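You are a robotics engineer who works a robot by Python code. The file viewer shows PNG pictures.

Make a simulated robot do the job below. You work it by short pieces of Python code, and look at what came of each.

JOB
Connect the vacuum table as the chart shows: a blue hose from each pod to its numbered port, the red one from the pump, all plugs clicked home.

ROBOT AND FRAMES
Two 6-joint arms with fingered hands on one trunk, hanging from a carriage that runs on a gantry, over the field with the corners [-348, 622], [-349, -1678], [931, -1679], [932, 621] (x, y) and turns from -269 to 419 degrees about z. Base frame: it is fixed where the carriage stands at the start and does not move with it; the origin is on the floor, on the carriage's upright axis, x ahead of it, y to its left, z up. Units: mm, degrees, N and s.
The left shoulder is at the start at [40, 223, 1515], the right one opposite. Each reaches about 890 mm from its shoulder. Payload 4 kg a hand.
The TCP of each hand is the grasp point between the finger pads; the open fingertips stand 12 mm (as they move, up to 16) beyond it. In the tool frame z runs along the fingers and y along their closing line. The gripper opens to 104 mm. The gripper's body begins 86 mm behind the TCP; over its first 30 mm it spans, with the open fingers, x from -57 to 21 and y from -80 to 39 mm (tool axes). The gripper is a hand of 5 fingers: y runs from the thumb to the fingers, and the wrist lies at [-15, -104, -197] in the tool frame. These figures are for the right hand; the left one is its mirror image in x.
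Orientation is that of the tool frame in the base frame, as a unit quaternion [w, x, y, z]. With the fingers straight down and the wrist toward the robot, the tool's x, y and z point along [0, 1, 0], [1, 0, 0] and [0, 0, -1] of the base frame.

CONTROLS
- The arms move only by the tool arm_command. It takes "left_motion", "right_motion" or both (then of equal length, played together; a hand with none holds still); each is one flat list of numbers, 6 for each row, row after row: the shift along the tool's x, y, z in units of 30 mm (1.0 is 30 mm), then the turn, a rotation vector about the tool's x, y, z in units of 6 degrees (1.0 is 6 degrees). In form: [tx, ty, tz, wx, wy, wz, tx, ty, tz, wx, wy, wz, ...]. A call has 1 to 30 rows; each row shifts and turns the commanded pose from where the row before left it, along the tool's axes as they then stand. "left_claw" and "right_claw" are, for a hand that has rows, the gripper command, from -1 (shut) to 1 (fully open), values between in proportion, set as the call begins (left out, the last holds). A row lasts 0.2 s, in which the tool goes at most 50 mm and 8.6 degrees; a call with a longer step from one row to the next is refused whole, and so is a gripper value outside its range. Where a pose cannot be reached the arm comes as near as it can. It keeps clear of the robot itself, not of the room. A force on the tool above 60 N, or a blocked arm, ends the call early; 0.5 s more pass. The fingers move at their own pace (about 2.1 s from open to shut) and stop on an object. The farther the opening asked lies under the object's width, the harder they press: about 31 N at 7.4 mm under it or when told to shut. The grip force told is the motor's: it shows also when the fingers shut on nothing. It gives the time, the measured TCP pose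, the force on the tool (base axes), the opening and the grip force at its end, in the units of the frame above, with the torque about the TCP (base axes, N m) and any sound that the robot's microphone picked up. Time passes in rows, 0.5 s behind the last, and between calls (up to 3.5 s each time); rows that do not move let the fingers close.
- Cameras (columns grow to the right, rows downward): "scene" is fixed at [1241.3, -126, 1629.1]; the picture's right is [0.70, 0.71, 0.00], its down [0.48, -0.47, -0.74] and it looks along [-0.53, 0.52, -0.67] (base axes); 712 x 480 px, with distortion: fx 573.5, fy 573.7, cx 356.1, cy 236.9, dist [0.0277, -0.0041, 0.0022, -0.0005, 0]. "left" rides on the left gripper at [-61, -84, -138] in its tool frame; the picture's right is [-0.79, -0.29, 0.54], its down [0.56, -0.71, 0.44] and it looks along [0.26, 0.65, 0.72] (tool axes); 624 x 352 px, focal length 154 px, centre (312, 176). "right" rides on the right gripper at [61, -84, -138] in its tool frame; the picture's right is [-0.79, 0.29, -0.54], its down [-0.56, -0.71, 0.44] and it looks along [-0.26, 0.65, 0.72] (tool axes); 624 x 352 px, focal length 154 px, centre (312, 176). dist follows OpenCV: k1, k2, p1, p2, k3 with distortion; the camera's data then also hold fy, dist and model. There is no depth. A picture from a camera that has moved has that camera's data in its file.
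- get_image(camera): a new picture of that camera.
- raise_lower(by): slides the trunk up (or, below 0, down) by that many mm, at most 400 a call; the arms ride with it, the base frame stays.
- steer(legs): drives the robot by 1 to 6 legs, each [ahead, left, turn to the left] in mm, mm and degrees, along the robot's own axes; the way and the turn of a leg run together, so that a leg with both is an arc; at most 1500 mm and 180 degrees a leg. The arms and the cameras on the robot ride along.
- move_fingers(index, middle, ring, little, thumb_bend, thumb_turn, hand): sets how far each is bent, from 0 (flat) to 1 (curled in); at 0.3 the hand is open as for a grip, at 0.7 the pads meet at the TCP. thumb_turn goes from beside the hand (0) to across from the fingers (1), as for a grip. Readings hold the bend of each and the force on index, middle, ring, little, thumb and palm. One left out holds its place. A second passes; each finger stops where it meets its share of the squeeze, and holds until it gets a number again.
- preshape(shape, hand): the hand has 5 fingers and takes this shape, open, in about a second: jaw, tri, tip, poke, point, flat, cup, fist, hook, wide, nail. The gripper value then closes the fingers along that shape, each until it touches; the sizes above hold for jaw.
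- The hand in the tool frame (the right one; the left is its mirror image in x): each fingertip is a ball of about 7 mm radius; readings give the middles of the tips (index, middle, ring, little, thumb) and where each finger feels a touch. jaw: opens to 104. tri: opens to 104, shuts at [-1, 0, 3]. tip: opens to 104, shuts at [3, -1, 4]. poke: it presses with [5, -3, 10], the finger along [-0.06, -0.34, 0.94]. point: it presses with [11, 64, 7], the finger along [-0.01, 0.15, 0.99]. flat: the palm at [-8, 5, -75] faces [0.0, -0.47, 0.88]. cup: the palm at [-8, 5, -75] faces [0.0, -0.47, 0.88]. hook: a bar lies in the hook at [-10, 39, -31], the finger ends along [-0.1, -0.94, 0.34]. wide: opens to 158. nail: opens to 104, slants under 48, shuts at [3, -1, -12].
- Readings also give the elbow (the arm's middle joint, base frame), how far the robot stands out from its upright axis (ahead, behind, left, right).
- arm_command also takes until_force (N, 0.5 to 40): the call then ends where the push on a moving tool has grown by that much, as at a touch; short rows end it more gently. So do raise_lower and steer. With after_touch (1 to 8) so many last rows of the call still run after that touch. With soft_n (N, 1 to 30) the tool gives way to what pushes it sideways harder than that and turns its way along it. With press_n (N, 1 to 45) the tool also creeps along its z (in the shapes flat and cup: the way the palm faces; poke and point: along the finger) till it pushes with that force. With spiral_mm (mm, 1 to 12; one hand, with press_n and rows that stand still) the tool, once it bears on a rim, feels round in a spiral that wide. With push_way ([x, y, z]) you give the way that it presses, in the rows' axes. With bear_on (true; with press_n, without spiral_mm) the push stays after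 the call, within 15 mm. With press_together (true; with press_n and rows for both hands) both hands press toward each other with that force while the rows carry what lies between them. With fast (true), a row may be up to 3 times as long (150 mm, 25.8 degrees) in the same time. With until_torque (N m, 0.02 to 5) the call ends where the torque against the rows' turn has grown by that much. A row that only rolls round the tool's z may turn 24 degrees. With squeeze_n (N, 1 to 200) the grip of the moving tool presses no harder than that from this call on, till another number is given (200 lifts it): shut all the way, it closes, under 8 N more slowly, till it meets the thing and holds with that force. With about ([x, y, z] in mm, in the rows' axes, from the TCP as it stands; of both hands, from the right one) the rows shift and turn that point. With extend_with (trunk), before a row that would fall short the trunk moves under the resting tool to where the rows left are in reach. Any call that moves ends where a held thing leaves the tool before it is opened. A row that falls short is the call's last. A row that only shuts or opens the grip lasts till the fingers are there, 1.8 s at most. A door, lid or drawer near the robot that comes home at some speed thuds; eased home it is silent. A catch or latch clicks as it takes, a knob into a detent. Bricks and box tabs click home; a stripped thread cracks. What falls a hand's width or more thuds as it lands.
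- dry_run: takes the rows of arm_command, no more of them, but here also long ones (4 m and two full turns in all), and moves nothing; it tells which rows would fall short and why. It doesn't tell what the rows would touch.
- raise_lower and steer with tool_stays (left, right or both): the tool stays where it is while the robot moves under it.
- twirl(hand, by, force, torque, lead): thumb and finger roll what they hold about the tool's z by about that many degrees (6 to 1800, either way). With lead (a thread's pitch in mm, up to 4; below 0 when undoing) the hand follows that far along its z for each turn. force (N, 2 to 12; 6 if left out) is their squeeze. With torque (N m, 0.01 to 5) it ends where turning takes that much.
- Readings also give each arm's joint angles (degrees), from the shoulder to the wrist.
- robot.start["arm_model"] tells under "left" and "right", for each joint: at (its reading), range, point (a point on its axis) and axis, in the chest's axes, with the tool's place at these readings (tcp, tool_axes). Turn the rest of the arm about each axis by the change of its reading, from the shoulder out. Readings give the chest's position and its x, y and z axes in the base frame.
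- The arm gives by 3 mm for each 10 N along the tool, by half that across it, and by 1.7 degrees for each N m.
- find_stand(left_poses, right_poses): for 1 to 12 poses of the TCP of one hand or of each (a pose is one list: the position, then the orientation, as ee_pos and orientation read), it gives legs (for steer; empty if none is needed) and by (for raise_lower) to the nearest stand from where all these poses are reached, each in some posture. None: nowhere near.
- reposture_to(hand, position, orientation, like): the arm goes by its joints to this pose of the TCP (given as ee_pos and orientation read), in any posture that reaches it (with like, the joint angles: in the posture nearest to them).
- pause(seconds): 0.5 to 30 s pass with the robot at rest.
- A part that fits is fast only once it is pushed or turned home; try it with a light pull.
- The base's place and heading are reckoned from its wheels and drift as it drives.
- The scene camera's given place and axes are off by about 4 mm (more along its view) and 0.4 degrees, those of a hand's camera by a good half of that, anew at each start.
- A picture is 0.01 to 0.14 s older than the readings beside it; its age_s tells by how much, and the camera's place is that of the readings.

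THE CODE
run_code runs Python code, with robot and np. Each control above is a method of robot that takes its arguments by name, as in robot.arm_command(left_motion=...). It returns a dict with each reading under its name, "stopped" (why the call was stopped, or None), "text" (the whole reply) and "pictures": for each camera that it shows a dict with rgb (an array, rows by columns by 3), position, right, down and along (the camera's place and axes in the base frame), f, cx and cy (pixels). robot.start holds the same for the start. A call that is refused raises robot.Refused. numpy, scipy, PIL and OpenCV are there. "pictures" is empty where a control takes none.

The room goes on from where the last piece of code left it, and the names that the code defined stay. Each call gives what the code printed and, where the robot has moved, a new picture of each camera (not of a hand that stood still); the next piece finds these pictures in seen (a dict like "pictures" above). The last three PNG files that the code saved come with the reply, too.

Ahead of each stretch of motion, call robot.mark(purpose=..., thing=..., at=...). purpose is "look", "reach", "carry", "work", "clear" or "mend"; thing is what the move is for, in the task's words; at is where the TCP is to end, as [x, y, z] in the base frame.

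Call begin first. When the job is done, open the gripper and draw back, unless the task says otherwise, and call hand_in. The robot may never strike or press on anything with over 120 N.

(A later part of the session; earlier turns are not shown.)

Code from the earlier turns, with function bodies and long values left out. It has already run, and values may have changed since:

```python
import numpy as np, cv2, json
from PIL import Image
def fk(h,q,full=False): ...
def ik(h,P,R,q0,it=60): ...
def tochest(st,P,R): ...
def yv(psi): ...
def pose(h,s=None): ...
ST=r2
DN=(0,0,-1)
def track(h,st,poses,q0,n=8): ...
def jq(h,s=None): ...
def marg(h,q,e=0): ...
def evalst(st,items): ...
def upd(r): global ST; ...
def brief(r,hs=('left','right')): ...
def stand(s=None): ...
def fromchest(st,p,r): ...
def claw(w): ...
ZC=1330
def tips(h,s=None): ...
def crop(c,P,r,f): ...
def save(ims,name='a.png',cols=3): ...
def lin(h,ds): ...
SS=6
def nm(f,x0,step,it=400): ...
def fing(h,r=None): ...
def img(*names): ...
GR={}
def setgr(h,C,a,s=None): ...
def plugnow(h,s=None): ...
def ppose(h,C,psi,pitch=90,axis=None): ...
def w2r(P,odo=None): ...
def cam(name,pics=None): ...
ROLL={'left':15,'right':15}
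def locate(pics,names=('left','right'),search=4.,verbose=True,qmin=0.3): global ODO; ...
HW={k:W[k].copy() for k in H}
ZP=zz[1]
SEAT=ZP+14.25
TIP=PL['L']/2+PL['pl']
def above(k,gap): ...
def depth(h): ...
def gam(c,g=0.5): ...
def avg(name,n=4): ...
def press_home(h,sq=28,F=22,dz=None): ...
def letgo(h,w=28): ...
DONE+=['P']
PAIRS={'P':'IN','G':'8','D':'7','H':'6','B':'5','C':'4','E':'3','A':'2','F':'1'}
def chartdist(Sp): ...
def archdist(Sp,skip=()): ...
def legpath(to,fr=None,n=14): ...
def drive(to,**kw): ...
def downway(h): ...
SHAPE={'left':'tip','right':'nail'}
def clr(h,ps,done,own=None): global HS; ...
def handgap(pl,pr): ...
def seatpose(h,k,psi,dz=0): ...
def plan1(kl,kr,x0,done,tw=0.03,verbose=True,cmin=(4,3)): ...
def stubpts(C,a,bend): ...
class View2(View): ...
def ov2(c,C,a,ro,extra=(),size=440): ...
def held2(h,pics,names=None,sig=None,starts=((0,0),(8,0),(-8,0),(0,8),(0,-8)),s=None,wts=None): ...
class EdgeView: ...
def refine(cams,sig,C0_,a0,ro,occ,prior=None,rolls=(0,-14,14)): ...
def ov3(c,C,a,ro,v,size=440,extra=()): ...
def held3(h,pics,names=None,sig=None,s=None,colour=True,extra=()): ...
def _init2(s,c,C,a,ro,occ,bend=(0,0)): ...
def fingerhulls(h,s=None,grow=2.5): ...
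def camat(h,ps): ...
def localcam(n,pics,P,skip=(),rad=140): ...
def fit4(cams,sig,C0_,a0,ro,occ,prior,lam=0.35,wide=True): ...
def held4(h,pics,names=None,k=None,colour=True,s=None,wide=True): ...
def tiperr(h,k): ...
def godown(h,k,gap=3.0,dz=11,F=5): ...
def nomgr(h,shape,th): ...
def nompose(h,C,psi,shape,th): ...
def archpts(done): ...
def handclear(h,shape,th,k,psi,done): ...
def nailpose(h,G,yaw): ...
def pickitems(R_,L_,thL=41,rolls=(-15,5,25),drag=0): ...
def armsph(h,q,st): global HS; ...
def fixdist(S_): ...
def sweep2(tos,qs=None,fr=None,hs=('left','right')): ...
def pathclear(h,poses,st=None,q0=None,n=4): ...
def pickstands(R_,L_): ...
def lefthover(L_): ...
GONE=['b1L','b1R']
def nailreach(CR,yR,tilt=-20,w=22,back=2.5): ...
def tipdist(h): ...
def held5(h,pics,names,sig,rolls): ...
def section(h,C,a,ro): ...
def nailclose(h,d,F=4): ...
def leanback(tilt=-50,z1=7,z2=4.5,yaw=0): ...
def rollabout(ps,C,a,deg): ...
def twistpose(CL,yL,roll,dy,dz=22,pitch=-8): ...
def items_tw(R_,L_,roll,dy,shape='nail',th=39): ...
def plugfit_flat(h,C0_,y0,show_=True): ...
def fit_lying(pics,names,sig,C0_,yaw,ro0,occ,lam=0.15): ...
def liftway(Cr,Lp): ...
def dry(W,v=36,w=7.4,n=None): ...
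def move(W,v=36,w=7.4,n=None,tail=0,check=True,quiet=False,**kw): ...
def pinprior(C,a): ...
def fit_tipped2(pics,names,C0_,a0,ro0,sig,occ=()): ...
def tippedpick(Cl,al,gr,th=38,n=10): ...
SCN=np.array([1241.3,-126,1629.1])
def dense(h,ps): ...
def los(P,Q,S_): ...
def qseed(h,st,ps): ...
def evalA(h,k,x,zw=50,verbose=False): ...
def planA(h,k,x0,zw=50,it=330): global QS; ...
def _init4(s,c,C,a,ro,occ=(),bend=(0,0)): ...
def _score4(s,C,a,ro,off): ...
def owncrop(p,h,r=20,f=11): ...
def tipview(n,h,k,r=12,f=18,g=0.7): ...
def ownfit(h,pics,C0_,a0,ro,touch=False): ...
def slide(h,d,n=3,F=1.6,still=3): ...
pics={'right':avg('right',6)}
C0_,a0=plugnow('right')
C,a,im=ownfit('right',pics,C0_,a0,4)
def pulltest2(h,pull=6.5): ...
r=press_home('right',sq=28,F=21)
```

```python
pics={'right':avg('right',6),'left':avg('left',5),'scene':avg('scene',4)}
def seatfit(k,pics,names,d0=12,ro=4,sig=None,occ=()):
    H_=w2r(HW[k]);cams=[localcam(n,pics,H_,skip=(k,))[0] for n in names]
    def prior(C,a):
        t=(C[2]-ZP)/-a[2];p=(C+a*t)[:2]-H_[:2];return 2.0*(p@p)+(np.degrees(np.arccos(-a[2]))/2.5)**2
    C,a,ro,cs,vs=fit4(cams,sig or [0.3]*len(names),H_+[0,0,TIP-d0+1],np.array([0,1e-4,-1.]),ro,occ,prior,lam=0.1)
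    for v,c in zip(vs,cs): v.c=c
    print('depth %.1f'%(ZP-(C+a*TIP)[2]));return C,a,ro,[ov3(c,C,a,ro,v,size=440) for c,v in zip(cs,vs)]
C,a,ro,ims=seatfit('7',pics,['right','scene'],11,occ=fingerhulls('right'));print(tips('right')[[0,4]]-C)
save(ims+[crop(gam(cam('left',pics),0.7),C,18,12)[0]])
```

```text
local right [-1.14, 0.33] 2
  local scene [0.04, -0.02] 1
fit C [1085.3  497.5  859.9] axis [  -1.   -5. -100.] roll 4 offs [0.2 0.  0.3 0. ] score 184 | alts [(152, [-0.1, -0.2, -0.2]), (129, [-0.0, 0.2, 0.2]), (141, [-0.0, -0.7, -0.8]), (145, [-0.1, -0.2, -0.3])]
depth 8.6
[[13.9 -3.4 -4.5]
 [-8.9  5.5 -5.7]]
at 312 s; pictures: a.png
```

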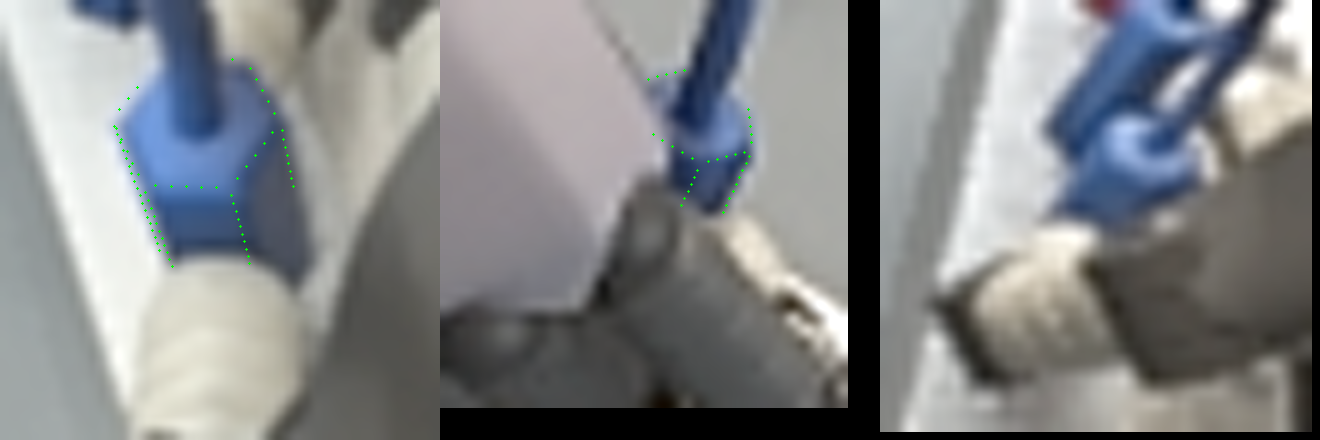

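```python
robot.mark(purpose='mend',thing='press the plug home in port 7 by its back face',at=[1089,501,871])
r=upd(robot.arm_command(right_motion=lin('right',[(-0.5,-0.5,4),(-0.5,-0.5,4)])));print(r['right_contact_force'],r['right_ee_pos'])
r=upd(robot.arm_command(right_motion=[0.]*6,right_claw=claw(21)))
mid=tips('right')[[0,4]].mean(0);T=C-a*(14.25+10);e=T-mid;print(e)
r=upd(robot.arm_command(right_motion=lin('right',[e*0.3,e*0.45,e*0.25])));mid=tips('right')[[0,4]].mean(0);e=T-mid;print(e)
r=upd(robot.arm_command(right_motion=lin('right',[e,(0,0,0),(0,0,0)]),right_claw=-1,squeeze_n=9));brief(r,['right']);fing('right');print(tips('right')[[0,4]]-C)
pics={'right':avg('right',3),'left':avg('left',3),'scene':avg('scene',3)}
save([crop(gam(cam(n,pics),0.7),C+[0,0,14],22,10)[0] for n in pics])
```

```text
[2.0, 4.1, -2.0] [1089.9, 500.9, 845.1]
[-1.6  1.8 26.8]
[-1.5  1.7  0.7]
t 317.7 stopped: None | base [509.8, 47.3, 61.7] chest [508.1, 41.0, 1330.4]
  right pos [1087.1, 502.5, 872.0] F [0.6, -0.8, 1.0] M [-0.01, -0.04, 0.01] w 0.8 grip 0.1 ff [0.0, 0.0, 0.0, 0.0, 0.0, 0.1] q [ 32.8  -8.2  47.4 -54.  -62.2 134.2]
   > left_touch: [[-4.9, 5.6, 4.0], -, -, -, [-0.6, -8.9, 3.2]]
   > right joints allow a turn about the tool's z of: [60.0, -80.0]
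right tips [  6.2   4.2 -10.4] [  0.8 -10.3 -12.9] bend [0.75, 0.93, 0.95, 0.96, 0.52, 1.0] ff [0.0, 0.0, 0.0, 0.0, 0.0, 0.1] w 0.8 grip 0.1 []
[[  5.    0.6  23.7]
 [-10.2   4.4  23.4]]
at 318 s; pictures: scene, right, a.png
```

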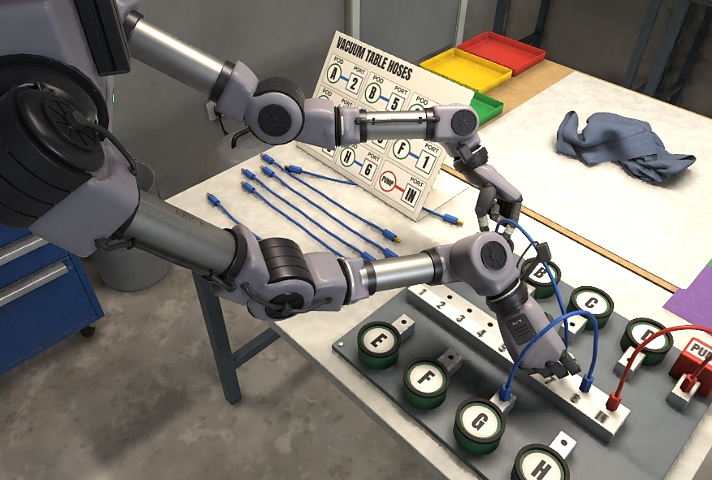

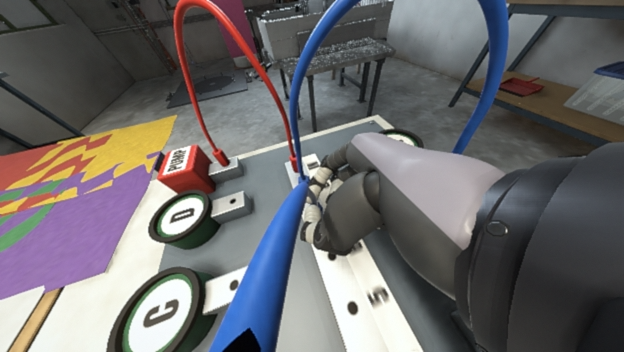

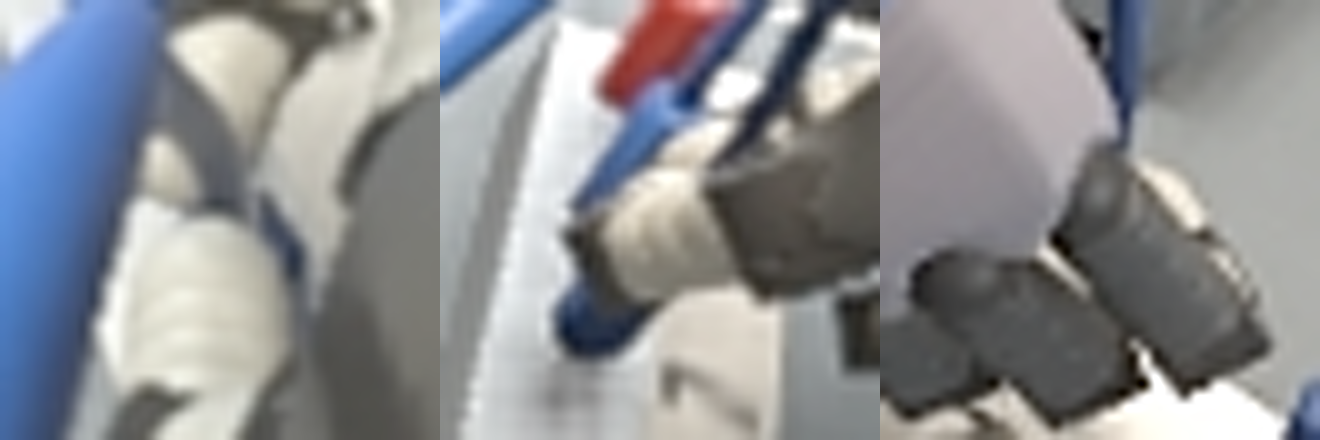

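```python
robot.mark(purpose='work',thing='blue hose plug into port 7',at=[1089,501,862])
r=upd(robot.arm_command(right_motion=lin('right',[(2.2,-1.3,-1)]+[(0,-0.15,-2.2)]*10),until_force=24));brief(r,['right']);fing('right');print(tips('right')[[0,4]]-C)
```

```text
t 320.8 stopped: stopped in row 11 (right hand): the force on the tool changed by as much as was asked; the commanded pose now lies on the row's line, as far along as the tool got | base [509.8, 47.3, 61.7] chest [508.2, 41.3, 1330.1]
  right pos [1089.2, 503.1, 866.0] F [-0.2, 0.0, 4.8] M [0.02, 0.03, -0.01] w 0.0 grip 8.6 ff [0.0, 0.1, 0.1, 0.0, 3.8, 0.0] q [ 32.8  -7.8  46.2 -53.9 -61.1 135.2]
   > left_touch: [[-4.8, 5.9, 3.8], -, -, -, [-0.9, -7.4, 3.2]]
   > right_touch: [-, -, -, -, [-2.6, -4.3, -7.9]]
   > right joints allow a turn about the tool's z of: [60.0, -80.0]
   > heard: snap
   > stopped in row 11 (right hand): the force on the tool changed by as much as was asked; the commanded pose now lies on the row's line, as far along as the tool got
right tips [  5.7   2.7 -12.8] [  0.8 -10.2 -14.3] bend [0.76, 1.0, 1.0, 1.0, 0.52, 1.0] ff [0.0, 0.1, 0.1, 0.0, 3.8, 0.0] w 0.0 grip 8.6 ['right_touch: [-, -, -, -, [-2.6, -4.3, -7.9]]']
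[[ 4.9  0.4 19.3]
 [-8.4  4.2 18.6]]
at 321 s; pictures: scene, right
```

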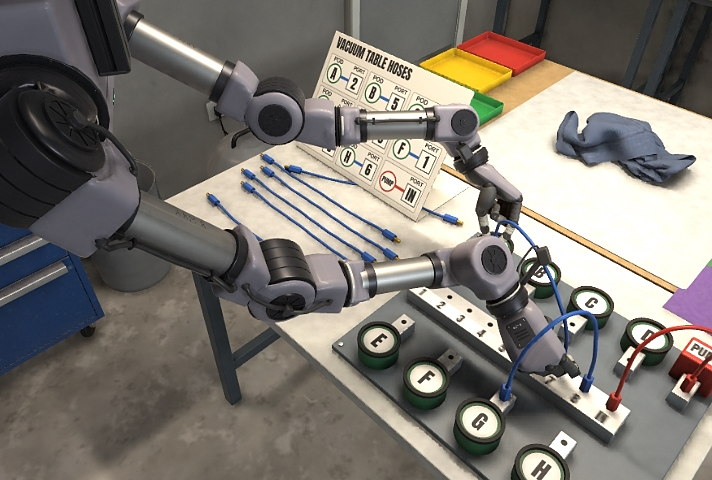

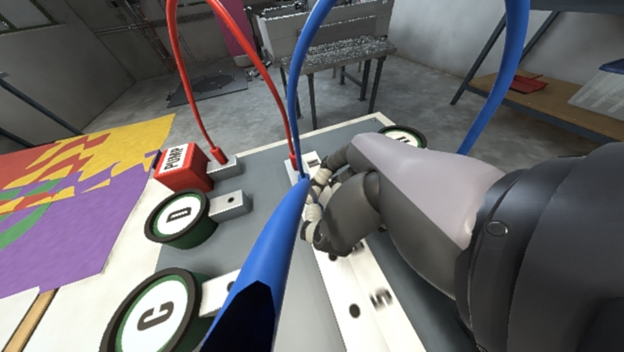

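```python
r=upd(robot.arm_command(right_motion=lin('right',[(0,0,2.5),(0,0,0)]),right_claw=claw(22)));
if r['right_gripper_width']<19: r=upd(robot.arm_command(right_motion=[0.]*6))
mid=tips('right')[[0,4]].mean(0);T=np.array([C[0],C[1],SEAT+6]);e=T-mid;print(e,r['right_gripper_width'])
r=upd(robot.arm_command(right_motion=lin('right',[e*0.35,e*0.45,e*0.2])))
r=upd(robot.arm_command(right_motion=[0.]*6*3,right_claw=-1,squeeze_n=24));fing('right');print(r['right_contact_force'])
setgr('right',np.array([C[0],C[1],SEAT]),np.array(DN,float))
r=pulltest2('right')
```

```text
[ -0.8   0.8 -17.9] 22.9
right tips [  7.1  11.1 -11.6] [ -0.5 -11.9 -14.5] bend [0.74, 0.97, 0.99, 1.0, 0.5, 1.0] ff [18.5, 0.0, 0.1, 0.1, 18.3, 0.0] w 10.1 grip 24.7 ['right_touch: [[3.4, 6.9, -8.2], -, -, -, [-0.1, -8.3, -9.0]]']
[0.7, -0.4, 0.1]
pull 3.8 mm: F [1.9, 1.0, -6.6] depth 14.5 -> 13.4 w 8.1 []
at 326 s; pictures: scene, right
```

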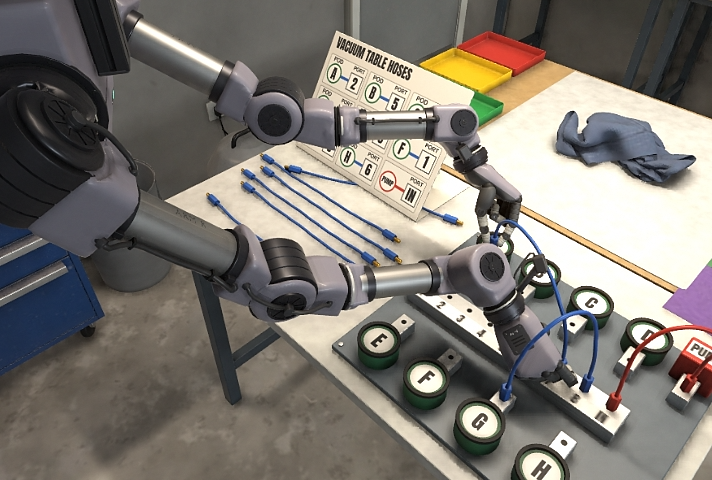

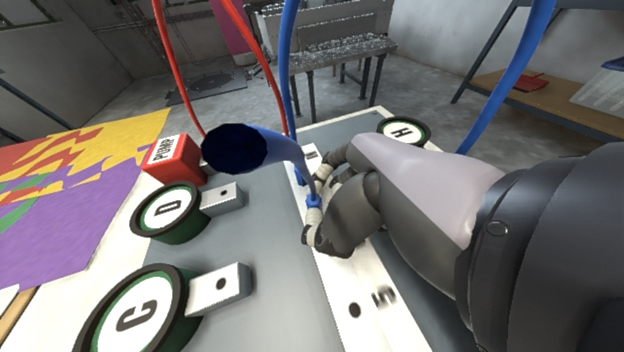

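```python
DONE.append('7')
def evalB(h,k,st,psi,verbose=True):
    p0=seatpose(h,k,psi);p1=seatpose(h,k,psi,50);m,q=evalst(st,[(h,[p0,p1],qseed(h,st,p0))]);A0=armsph(h,q[0],st)
    if verbose: print(st,psi,'marg %.1f clear %.0f arches %.0f chart %.0f'%(m,clr(h,p0,DONE,k),archdist(A0),chartdist(A0)),q[0])
    return m,q[0]
def stays(h,to,ps=None,q=None):
    ps=ps or pose(h);q=jq(h) if q is None else q;ms=[];Ss=[]
    for s in legpath(to):
        q,e=ik(h,*tochest(s,*ps),q,30);ms.append(marg(h,q,e));Ss.append(armsph(h,q,s))
    print(' stays',h,'margin %.1f chart %.0f arches %.0f'%(min(ms),min(map(chartdist,Ss)),min(map(archdist,Ss))));return q
def relpose(h,st,ahead,right,z,dpsi,pitch=90):
    P=np.array([st[0],st[1],z])+yv(st[2])*ahead+yv(st[2]-90)*right;return ppose(h,P,st[2]+dpsi,pitch)
for SB,psi in(((735,85,47,ZC),35),((770,60,50,ZC),35),((800,45,52,ZC),35),((790,70,50,ZC),42)):
    evalB('left','D',SB,psi);stays('left',SB)
SB=(775,60,50,ZC);psiL=36
P,R=pose('right');o=R@np.array([0,0,-1.]);o[2]=0;o/=np.linalg.norm(o)
for ah,rt,dp in((470,290,-40),(480,260,-20),(450,330,-60),(500,330,-20)):
    tr=relpose('right',stand(),ah,rt,925,dp);wr=[(P+o*24+[0,0,12],R),(P+o*70+[-25,0,50],R),tr]
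    qr=pathclear('right',[pose('right')]+wr,n=3);sweep2(SB,{'right':qr},hs=('right',))
    A_=armsph('right',qr,SB);print('   scene view',round(los(HW['D']+[0,0,10],SCN,A_)),fromchest(SB,*fk('right',qr))[0])
```

```text
(735, 85, 47, 1330) 35 marg 11.7 clear 11 arches 48 chart 320 [ 44.2  -8.8  42.9  28.4 -59.8  -2.4]
 stays left margin 5.1 chart 117 arches 262
(770, 60, 50, 1330) 35 marg 12.8 clear 11 arches 48 chart 330 [ 45.9  -7.6  40.4  31.3 -61.2  -6.5]
 stays left margin 5.1 chart 117 arches 262
(800, 45, 52, 1330) 35 marg 13.1 clear 11 arches 48 chart 330 [ 45.5  -6.5  41.3  32.9 -63.4  -8.8]
 stays left margin 5.1 chart 117 arches 262
(790, 70, 50, 1330) 42 marg 8.4 clear 11 arches 51 chart 329 [ 35.   -8.6  58.8  24.8 -64.3   3.6]
 stays left margin 5.1 chart 117 arches 262
 path right margin -1.4 arches [12, 15, 10, 8, 0, 3, -2, -6, 17, 48] fixed [1, 1, 4, 8, 9, 18, 33, 42, 56, 73] chart 303
 sweep right chart 470 arches [48, 46, 54, 65, 82, 97, 113, 130, 149, 169] min 47 fixed 73
   scene view 139 [1298.5  239.9  918.8]
 path right margin -1.4 arches [12, 15, 10, 8, 0, 3, -2, -4, 7, 36] fixed [1, 1, 4, 8, 9, 18, 33, 40, 53, 69] chart 303
 sweep right chart 444 arches [36, 19, 18, 27, 44, 64, 87, 108, 129, 150] min 18 fixed 63
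   scene view 134 [1279.9  266.2  918.8]
 path right margin -1.4 arches [12, 15, 10, 8, 0, 3, -2, 2, 43, 90] fixed [1, 1, 4, 8, 9, 18, 33, 41, 66, 77] chart 303
 sweep right chart 502 arches [90, 93, 103, 110, 119, 130, 145, 162, 181, 201] min 90 fixed 78
   scene view 152 [1318.5  198.8  918.8]
 path right margin -1.4 arches [12, 15, 10, 8, 0, 3, -2, 1, 4, 26] fixed [1, 1, 4, 8, 9, 18, 33, 40, 48, 65] chart 303
 sweep right chart 507 arches [26, 43, 62, 84, 108, 129, 150, 172, 195, 217] min 27 fixed 65
   scene view 179 [1346.4  236.6  918.8]
at 326 s; pictures: none, as the robot has not moved
```

```python
def pathscore(h,poses,st=None,skip=0):
    st=st or stand();t=track(h,st,poses,jq(h),3);Ss=[armsph(h,q[:6],st) for q in t]
    return min(marg(h,q[:6],q[6]) for q in t),min(archdist(s) for s in Ss[skip:]),min(fixdist(s) for s in Ss[4:]),t[-1][:6]
C7=w2r(HW['7'])+[0,0,SEAT-ZP]
def retreat_way(x):
    return [(P+yv(-140)*24+[0,0,12],R),ppose('right',(x[0],x[1],x[5]),x[2]),relpose('right',stand(),x[3],x[4],925,-20)]
def f(x):
    m,ar,fx,q=pathscore('right',[pose('right')]+retreat_way(x),skip=4);sw=min(archdist(armsph('right',q,s)) for s in legpath(SB)[:6])
    L=np.linalg.norm(np.diff([p[0] for p in [pose('right')]+retreat_way(x)],axis=0),axis=1).sum()
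    return -min(m,4)*3-min(ar,20)*0.6-min(fx,15)*0.4-min(sw,35)*0.4+0.01*L
o_=nm(f,[985,440,-10,460,280,915],[20,20,12,20,20,15],110);x=o_.x;print(np.round(x));wr=retreat_way(x)
qr=pathclear('right',[pose('right')]+wr,n=3);sweep2(SB,{'right':qr},hs=('right',));print(handgap(pose('left'),wr[1]))
```

```text
[942. 534.  55. 360. 235. 890.]
 path right margin 4.0 arches [12, 18, 16, 15, 20, 35, 28, 40, 92, 155] fixed [1, -1, 0, 5, 15, 33, 40, 58, 57, 84] chart 302
 sweep right chart 465 arches [155, 141, 130, 122, 119, 121, 125, 134, 146, 160] min 120 fixed 84
74.1259164934636
at 326 s; pictures: none, as the robot has not moved
```

```python
def retreat_way(x):
    return [(P+yv(-140)*24+[0,0,12],R),ppose('right',(x[0],x[1],x[5]),x[2]),relpose('right',stand(),x[3],x[4],925,-20)]
def f(x):
    m,ar,fx,q=pathscore('right',[pose('right')]+retreat_way(x),skip=4);sw=min(archdist(armsph('right',q,s)) for s in legpath(SB)[:6])
    L=np.linalg.norm(np.diff([p[0] for p in [pose('right')]+retreat_way(x)],axis=0),axis=1).sum()
    return -min(m,2.5)*3-min(ar,10)*0.6-min(fx,10)*0.4-min(sw,25)*0.4+0.05*L+0.1*max(0,x[1]-480)
o_=nm(f,[990,455,0,440,270,905],[20,20,12,20,20,15],130);x=o_.x;print(np.round(x));wr=retreat_way(x)
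qr=pathclear('right',[pose('right')]+wr,n=3);sweep2(SB,{'right':qr},hs=('right',));print(handgap(pose('left'),wr[1]),wr[-1][0])
```

```text
[1003.  470.    1.  463.  238.  868.]
 path right margin 3.2 arches [12, 18, 16, 15, 10, 10, 14, 17, 32, 64] fixed [1, -1, 0, 5, 12, 14, 18, 24, 52, 70] chart 302
 sweep right chart 428 arches [64, 42, 27, 26, 33, 49, 67, 89, 111, 131] min 26 fixed 67
156.54017187076806 [931.9 342.1 919.1]
at 326 s; pictures: none, as the robot has not moved
```

```python
robot.mark(purpose='clear',thing='blue hose plug in port 7',at=np.round(wr[-1][0]).tolist())
letgo('right',23);P,R=pose('right');x[5]=874;wr=retreat_way(x);wr[0]=(P+yv(-132)*24+[0,0,12],R)
move({'right':wr},v=30)
hp=ppose('left',above('D',9),42)
robot.mark(purpose='carry',thing='blue hose plug to pod D',at=np.round(hp[0]).tolist())
drive(SB[:3],tool_stays='left');fing('left')
pics={'right':avg('right',3),'left':avg('left',3),'scene':avg('scene',3)}
locate(pics,names=('left',),search=6)
Image.fromarray(np.vstack([pics['left']['rgb'],pics['right']['rgb']])).resize((1248,1408)).save('c.png')
```

```text
open 23.5 328.2
t 331.3 stopped: None | base [509.8, 47.3, 61.7] chest [507.9, 41.1, 1330.4]
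  right pos [929.8, 342.6, 922.2] F [0.2, 0.0, 0.0] M [-0.02, 0.02, 0.03] w 23.4 grip 0.0 ff [0.0, 0.0, 0.1, 0.1, 0.0, 0.1] q [ -7.1  11.2 121.4  24.6 -68.2  42.1]
   > left_touch: [[-4.8, 6.6, 4.2], -, -, -, [0.6, -7.4, 2.9]]
   > right joints allow a turn about the tool's z of: [70.0, -150.0]
t 337.5 stopped: None | base [778.9, 57.2, 49.9] chest [779.1, 56.3, 1332.2]
   > left_touch: [[-5.1, 6.0, 4.8], -, -, -, [-1.1, -7.5, 2.8]]
[ 779.1   56.3   50.  1332.2]
left tips [-5.7 10.1  3.9] [  0.2 -12.5   1.9] bend [0.69, 1.0, 1.0, 1.0, 0.66, 1.0] ff [20.2, 0.0, 0.1, 0.1, 20.1, 0.1] w 8.9 grip 20.1 ['left_touch: [[-5.1, 6.0, 4.8], -, -, -, [-1.1, -7.5, 2.8]]']
ODO [0.86, -0.91, 0.0] l1(0.4,-0.1) l2(0.2,0.0) l3(-0.0,0.0) l4(-0.1,-0.1) l5(-0.3,-0.0) l6(-0.4,0.1) lC(0.1,-0.1) lD(-0.6,-0.1) lF(-0.5,0.2) lH(-1.4,0.5)
at 337 s; pictures: scene, right, c.png
```

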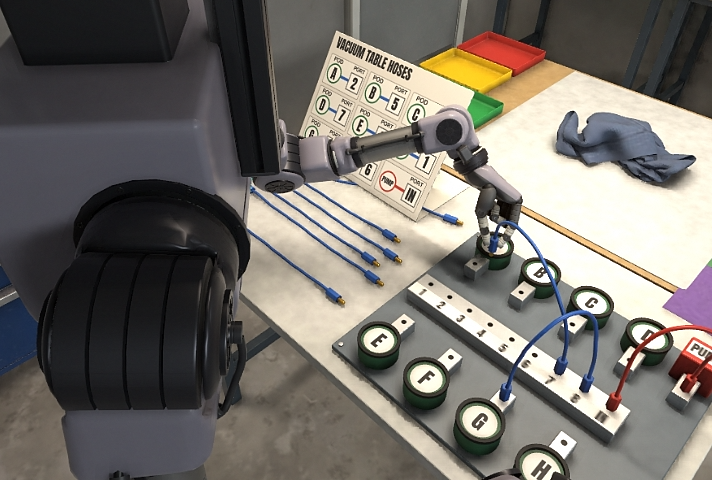

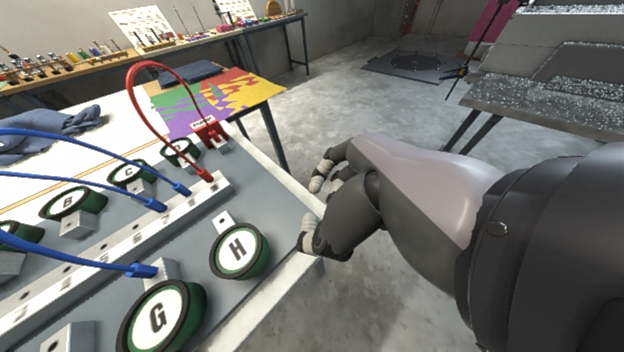

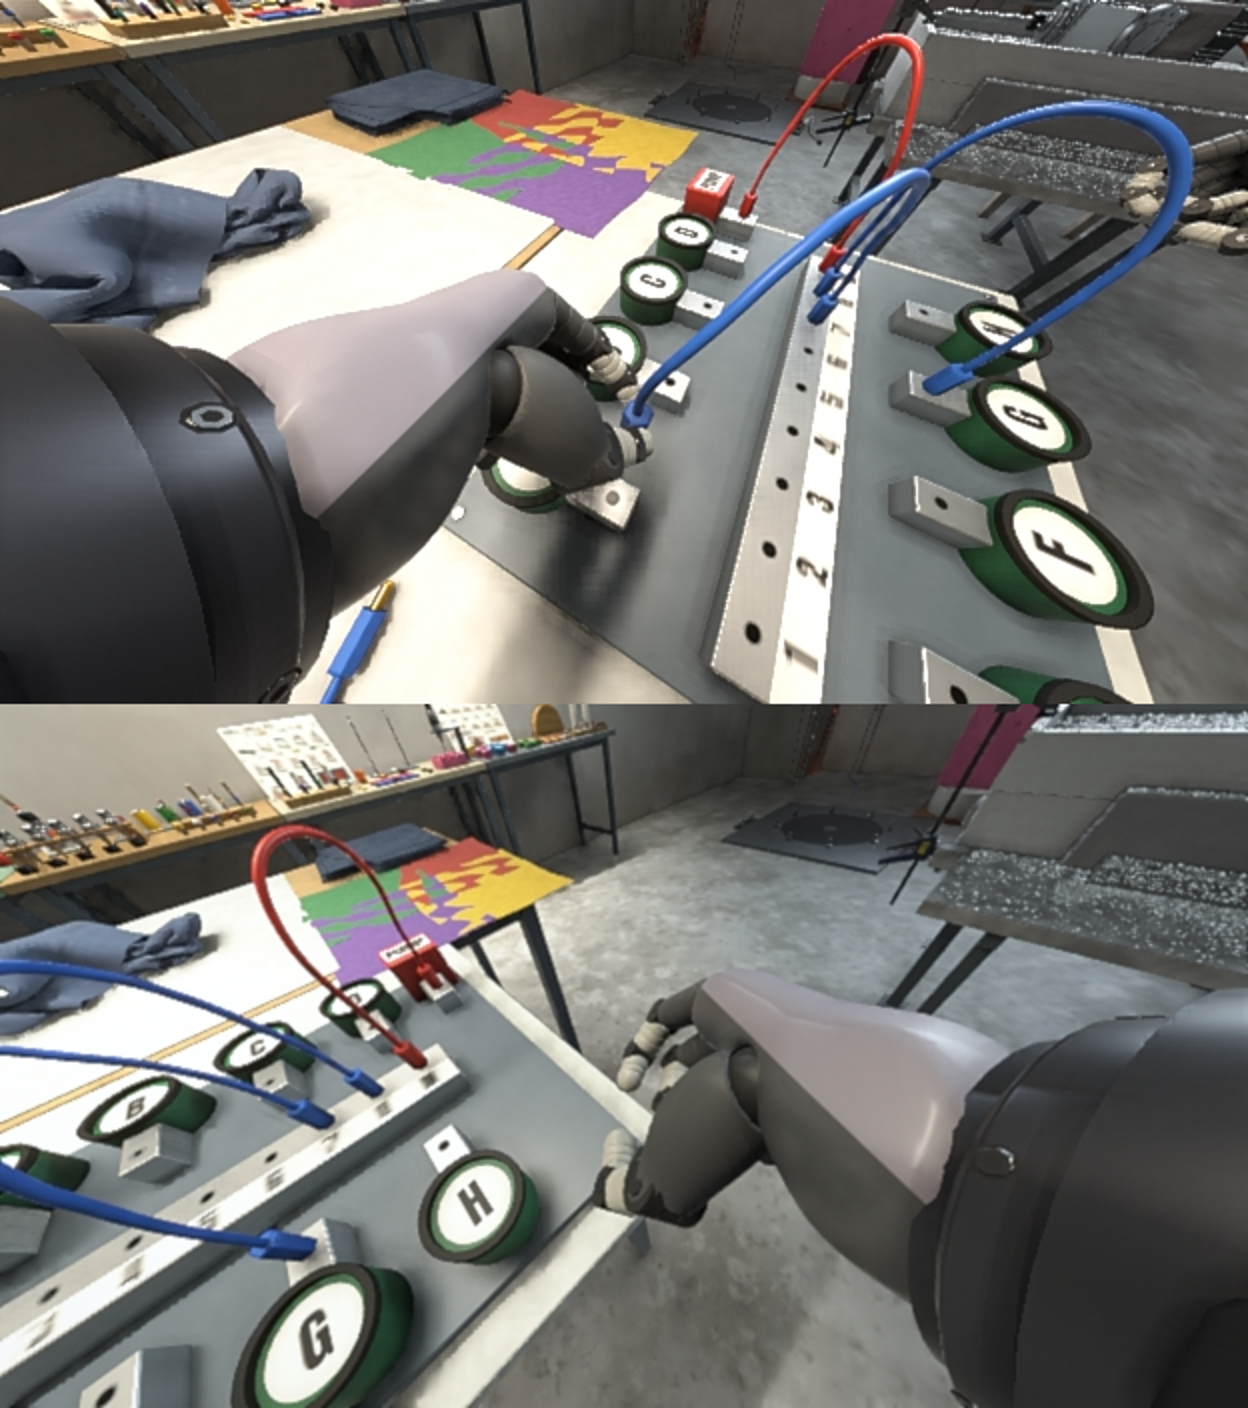

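```python
import inspect
print(stand(), GR, SHAPE, DONE, GONE, PAIRS)
print(plugnow('left'))
```

```text
(779.1, 56.3, 50.02203517697325, 1332.2) {'left': (array([-0. , -1. ,  8.5]), array([0.6, 0.1, 0.8])), 'right': (array([-1.3, -0.9, -8.5]), array([-0.6,  0.1,  0.8]))} {'left': 'tip', 'right': 'nail'} ['IN', 'P', 'G', '8', '7'] ['b1L', 'b1R'] {'P': 'IN', 'G': '8', 'D': '7', 'H': '6', 'B': '5', 'C': '4', 'E': '3', 'A': '2', 'F': '1'}
(array([870.9, 600.3, 908.8]), array([ 0., -0., -1.]))
at 337 s; pictures: none, as the robot has not moved
```

```python
hp=ppose('left',above('D',9),42)
print(pose('left')[0],hp[0],above('D',9))
pathclear('left',[pose('left'),hp])
pics=img('left','right','scene')
save([pics['scene']['rgb'],pics['left']['rgb'],pics['right']['rgb']],cols=2)
```

```text
[868.9 605.1 915.7] [1153.5  603.6  884.5] [1155.3  598.8  877.6]
 path left margin 11.6 arches [260, 197, 143, 102, 53] fixed [65, 52, 45, 47, 26] chart 118
at 337 s; pictures: a.png
```

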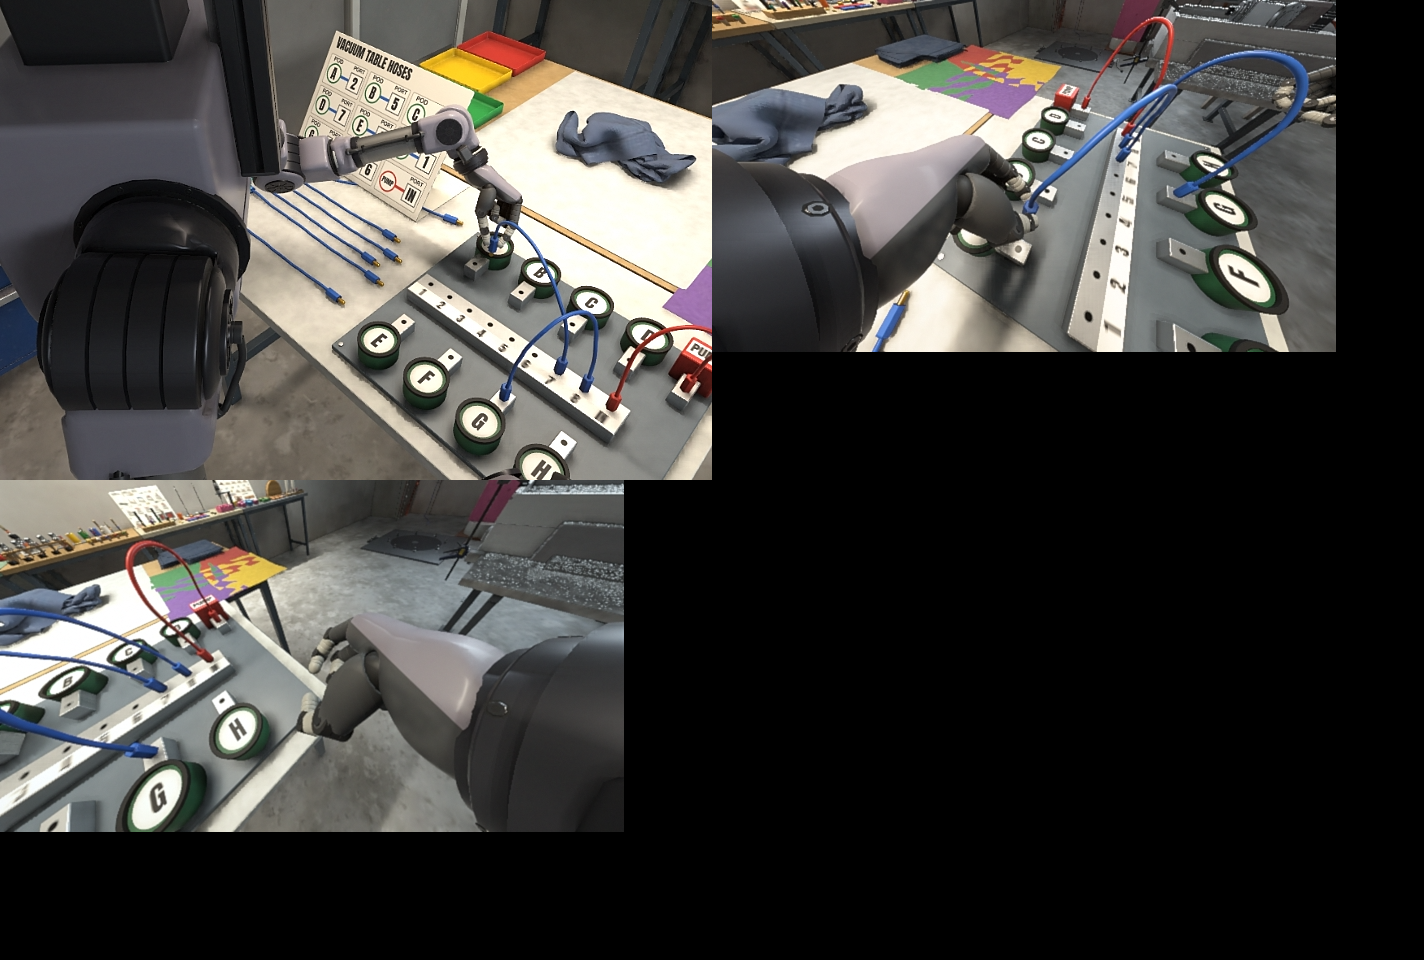

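```python
robot.mark(purpose='carry',thing='blue hose plug to pod D',at=[float(x) for x in hp[0]])
mid=ppose('left',above('D',9)+[-45,0,24],42)
move({'left':[mid,hp]},tail=1)
pics={n:avg(n,2) for n in('left','scene','right')}
locate(pics,('left','right'))
C,a,ims=held4('left',pics,['left','scene'],'D')
save(ims+[pics['left']['rgb'],pics['scene']['rgb']],cols=2)
```

```text
t 339.8 stopped: None | base [779.0, 57.2, 49.9] chest [779.2, 56.3, 1332.2]
  left pos [1152.4, 602.9, 886.4] F [-0.5, 0.6, -0.2] M [-0.03, 0.01, -0.02] w 8.9 grip 20.2 ff [20.2, 0.0, 0.0, 0.0, 20.1, 0.0] q [ 38.9  -8.4  56.6  24.9 -65.7   4.9]
   > left_touch: [[-5.0, 5.9, 4.0], -, -, -, [-0.2, -7.8, 3.2]]
   > left joints allow a turn about the tool's z of: [30.0, -70.0]
ODO [1.83, -1.17, 0.11] lC(0.2,-0.1) r4(-0.1,-0.4) r5(-0.0,0.0) r6(-0.1,0.5) rH(0.2,1.1)
C [1152.4  601.2  880.2] axis [-17.  23. -96.] roll -35 bend [-6.2  9.8] offs [ 0.   0.1 -0.6 -0.7] score 222
fit C [1152.6  599.5  880.4] axis [-13.   5. -99.] roll -11 offs [ 0.1  0.1 -0.5  0.1] score 187 | alts [(174, [0.1, 0.1, -0.3]), (168, [0.7, 1.3, 1.0]), (167, [-1.0, 5.6, 0.0]), (170, [1.3, -0.6, -0.7])]
  tool C [ 1.3 -1.3  6.6] axis [66.  6. 75.] back 5.0 off [ 0.7 -0.1 -0.1] tilt 8.2 tip-hole [-5.8  2.8 12.1]
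at 340 s; pictures: scene, left, a.png
```

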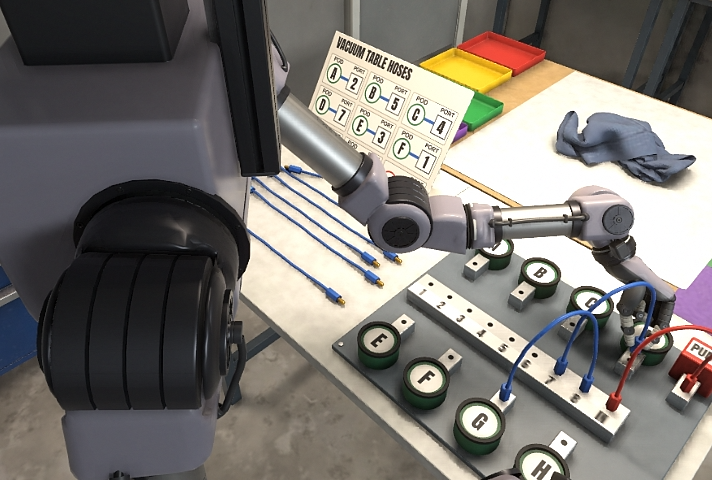

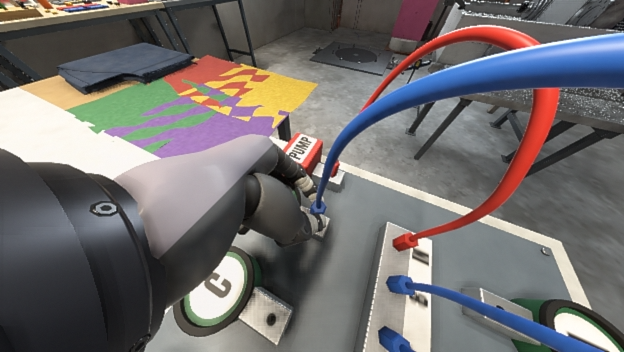

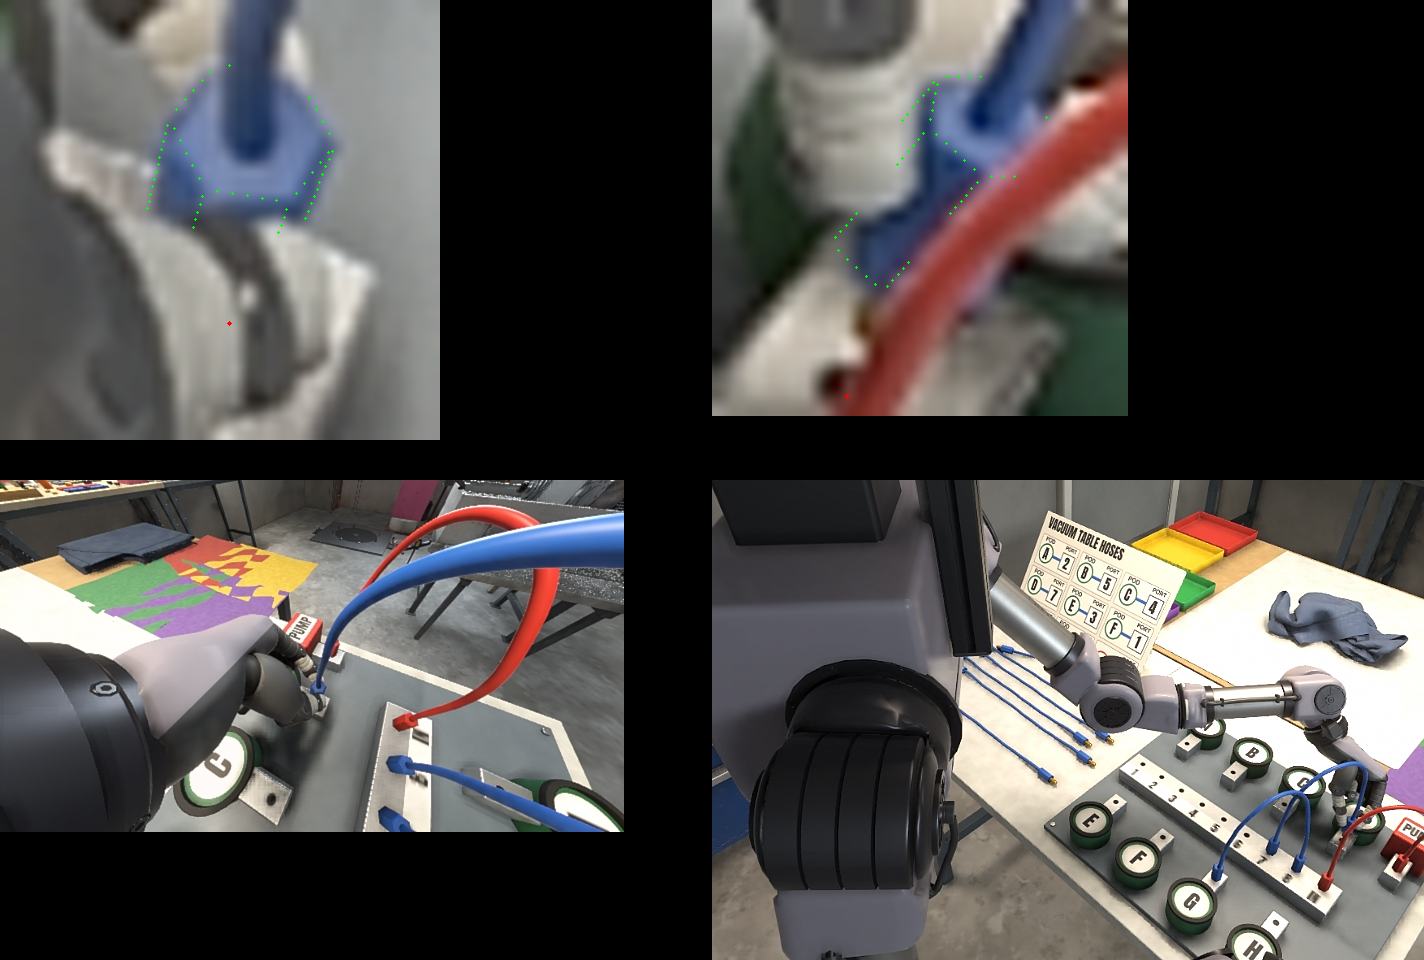

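```python
pics={n:avg(n,4) for n in('left','scene','right')}
ims=[tipview('right','left','D',r=14,f=16),tipview('scene','left','D',r=22,f=11),owncrop(pics,'left',r=20,f=11)]
print(plugnow('left'),w2r(HW['D']),tips('left')[[0,4]],ROLL)
save(ims)
```

```text
local right [-0.02, -0.08] 1
(array([1154.2,  598.1,  879.5]), array([-0., -0., -1.])) [1154.6  598.2  839.8] [[1164.5  604.5  885.1]
 [1143.4  593.9  885.5]] {'left': np.float64(-10.661603215589661), 'right': 133}
at 340 s; pictures: a.png
```

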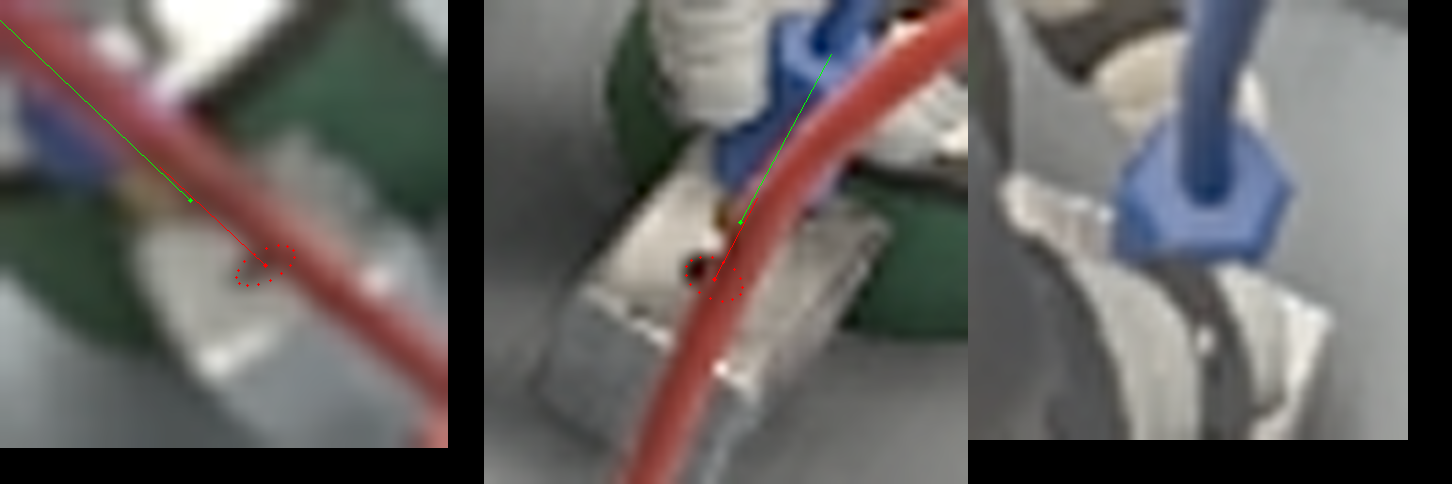

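```python
if not hasattr(View2,'_i0'): View2._i0=View2.__init__
def _v2init(s,c,C,a,occ=(),wt=1.):
    View2._i0(s,c,C,a,occ,wt);im=s.im.astype('f');red=((im[...,0]-im[...,1]>22)&(im[...,1]-im[...,2]<14)).astype('uint8')
    red=cv2.dilate(red,np.ones((SS+1,SS+1),'uint8'))>0;s.b[red&(s.b<0)]=0;s.g[red&(s.g<0)]=0
View2.__init__=_v2init
ROLL['left']=-10
C,a,ims=held4('left',pics,['left','scene','right'],'D')
C2,a2,im2=ownfit('left',pics,*plugnow('left'),ROLL['left'])
save(ims+[im2],cols=2)
```

```text
  local right [-0.02, -0.08] 1
C [1154.3  598.8  880.2] axis [   2.   -1. -100.] roll -5 bend [-0.2  0. ] offs [ 0.  -0.2  0.   0.2 -0.   0. ] score 285
fit C [1154.4  599.3  879.7] axis [   0.    0. -100.] roll -7 offs [-0.  -0.1 -0.4  0.   0.   0.2] score 240 | alts [(232, [0.0, -0.0, 0.1]), (215, [0.1, 0.1, -0.4]), (205, [0.5, 0.3, 0.4]), (224, [-0.1, -0.0, -0.3])]
  tool C [ 0.4 -0.1  7.9] axis [55. 13. 82.] back 5.6 off [-0.5 -0.  -0. ] tilt 0.2 tip-hole [-0.1  1.1 11.1]
fit C [1154.1  599.3  879.5] axis [  -4.    0. -100.] roll -9 offs [-0. -0.] score 79 | alts [(78, [-0.0, -0.0, -0.0]), (76, [-0.5, -0.3, -0.0])]
own: tool C [ 0.7 -0.3  8. ] axis [58. 10. 81.] tip [1153.   599.3  850.8]
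at 340 s; pictures: a.png
```

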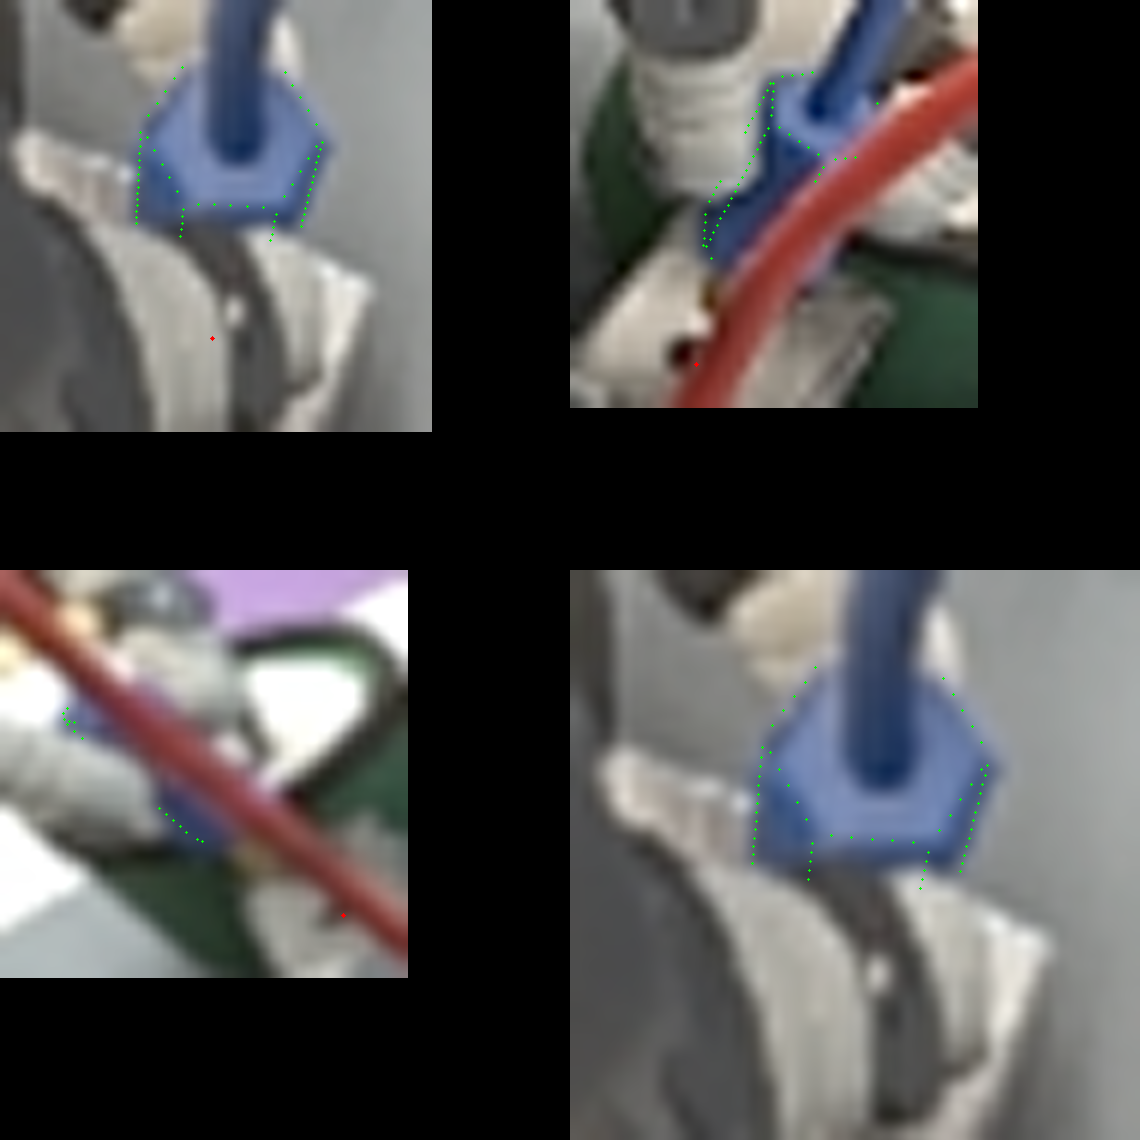

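```python
am=(a*2+a2)/3;am/=np.linalg.norm(am);setgr('left',(C*2+C2)/3,am)
robot.mark(purpose='work',thing='blue hose plug into pod D',at=[float(x) for x in pose('left')[0]+tiperr('left','D')-[0,0,14]])
r=godown('left','D')
```

```text
before descent [-1.6 -1.1 -3.9]
t 342.2 stopped: None | base [779.0, 57.2, 49.9] chest [779.5, 56.4, 1332.2]
  left pos [1153.7, 602.8, 867.5] F [-0.2, -0.6, 4.9] M [0.01, 0.0, -0.03] w 8.8 grip 19.9 ff [21.4, 0.0, 0.1, 0.0, 20.7, 0.1] q [ 39.1  -8.1  52.8  26.1 -62.2   3. ]
   > left_touch: [[-4.4, 6.1, 3.7], -, -, -, [-0.5, -8.5, 2.7]]
   > left joints allow a turn about the tool's z of: [30.0, -60.0]
left tips [-5.7  9.2  3.3] [  0.9 -12.5   2.4] bend [0.69, 1.0, 1.0, 1.0, 0.66, 1.0] ff [21.4, 0.0, 0.1, 0.0, 20.7, 0.1] w 8.8 grip 19.9 ['left_touch: [[-4.4, 6.1, 3.7], -, -, -, [-0.5, -8.5, 2.7]]']
depth 7.9 tip xy [1155.4  599.3]
at 342 s; pictures: scene, left
```

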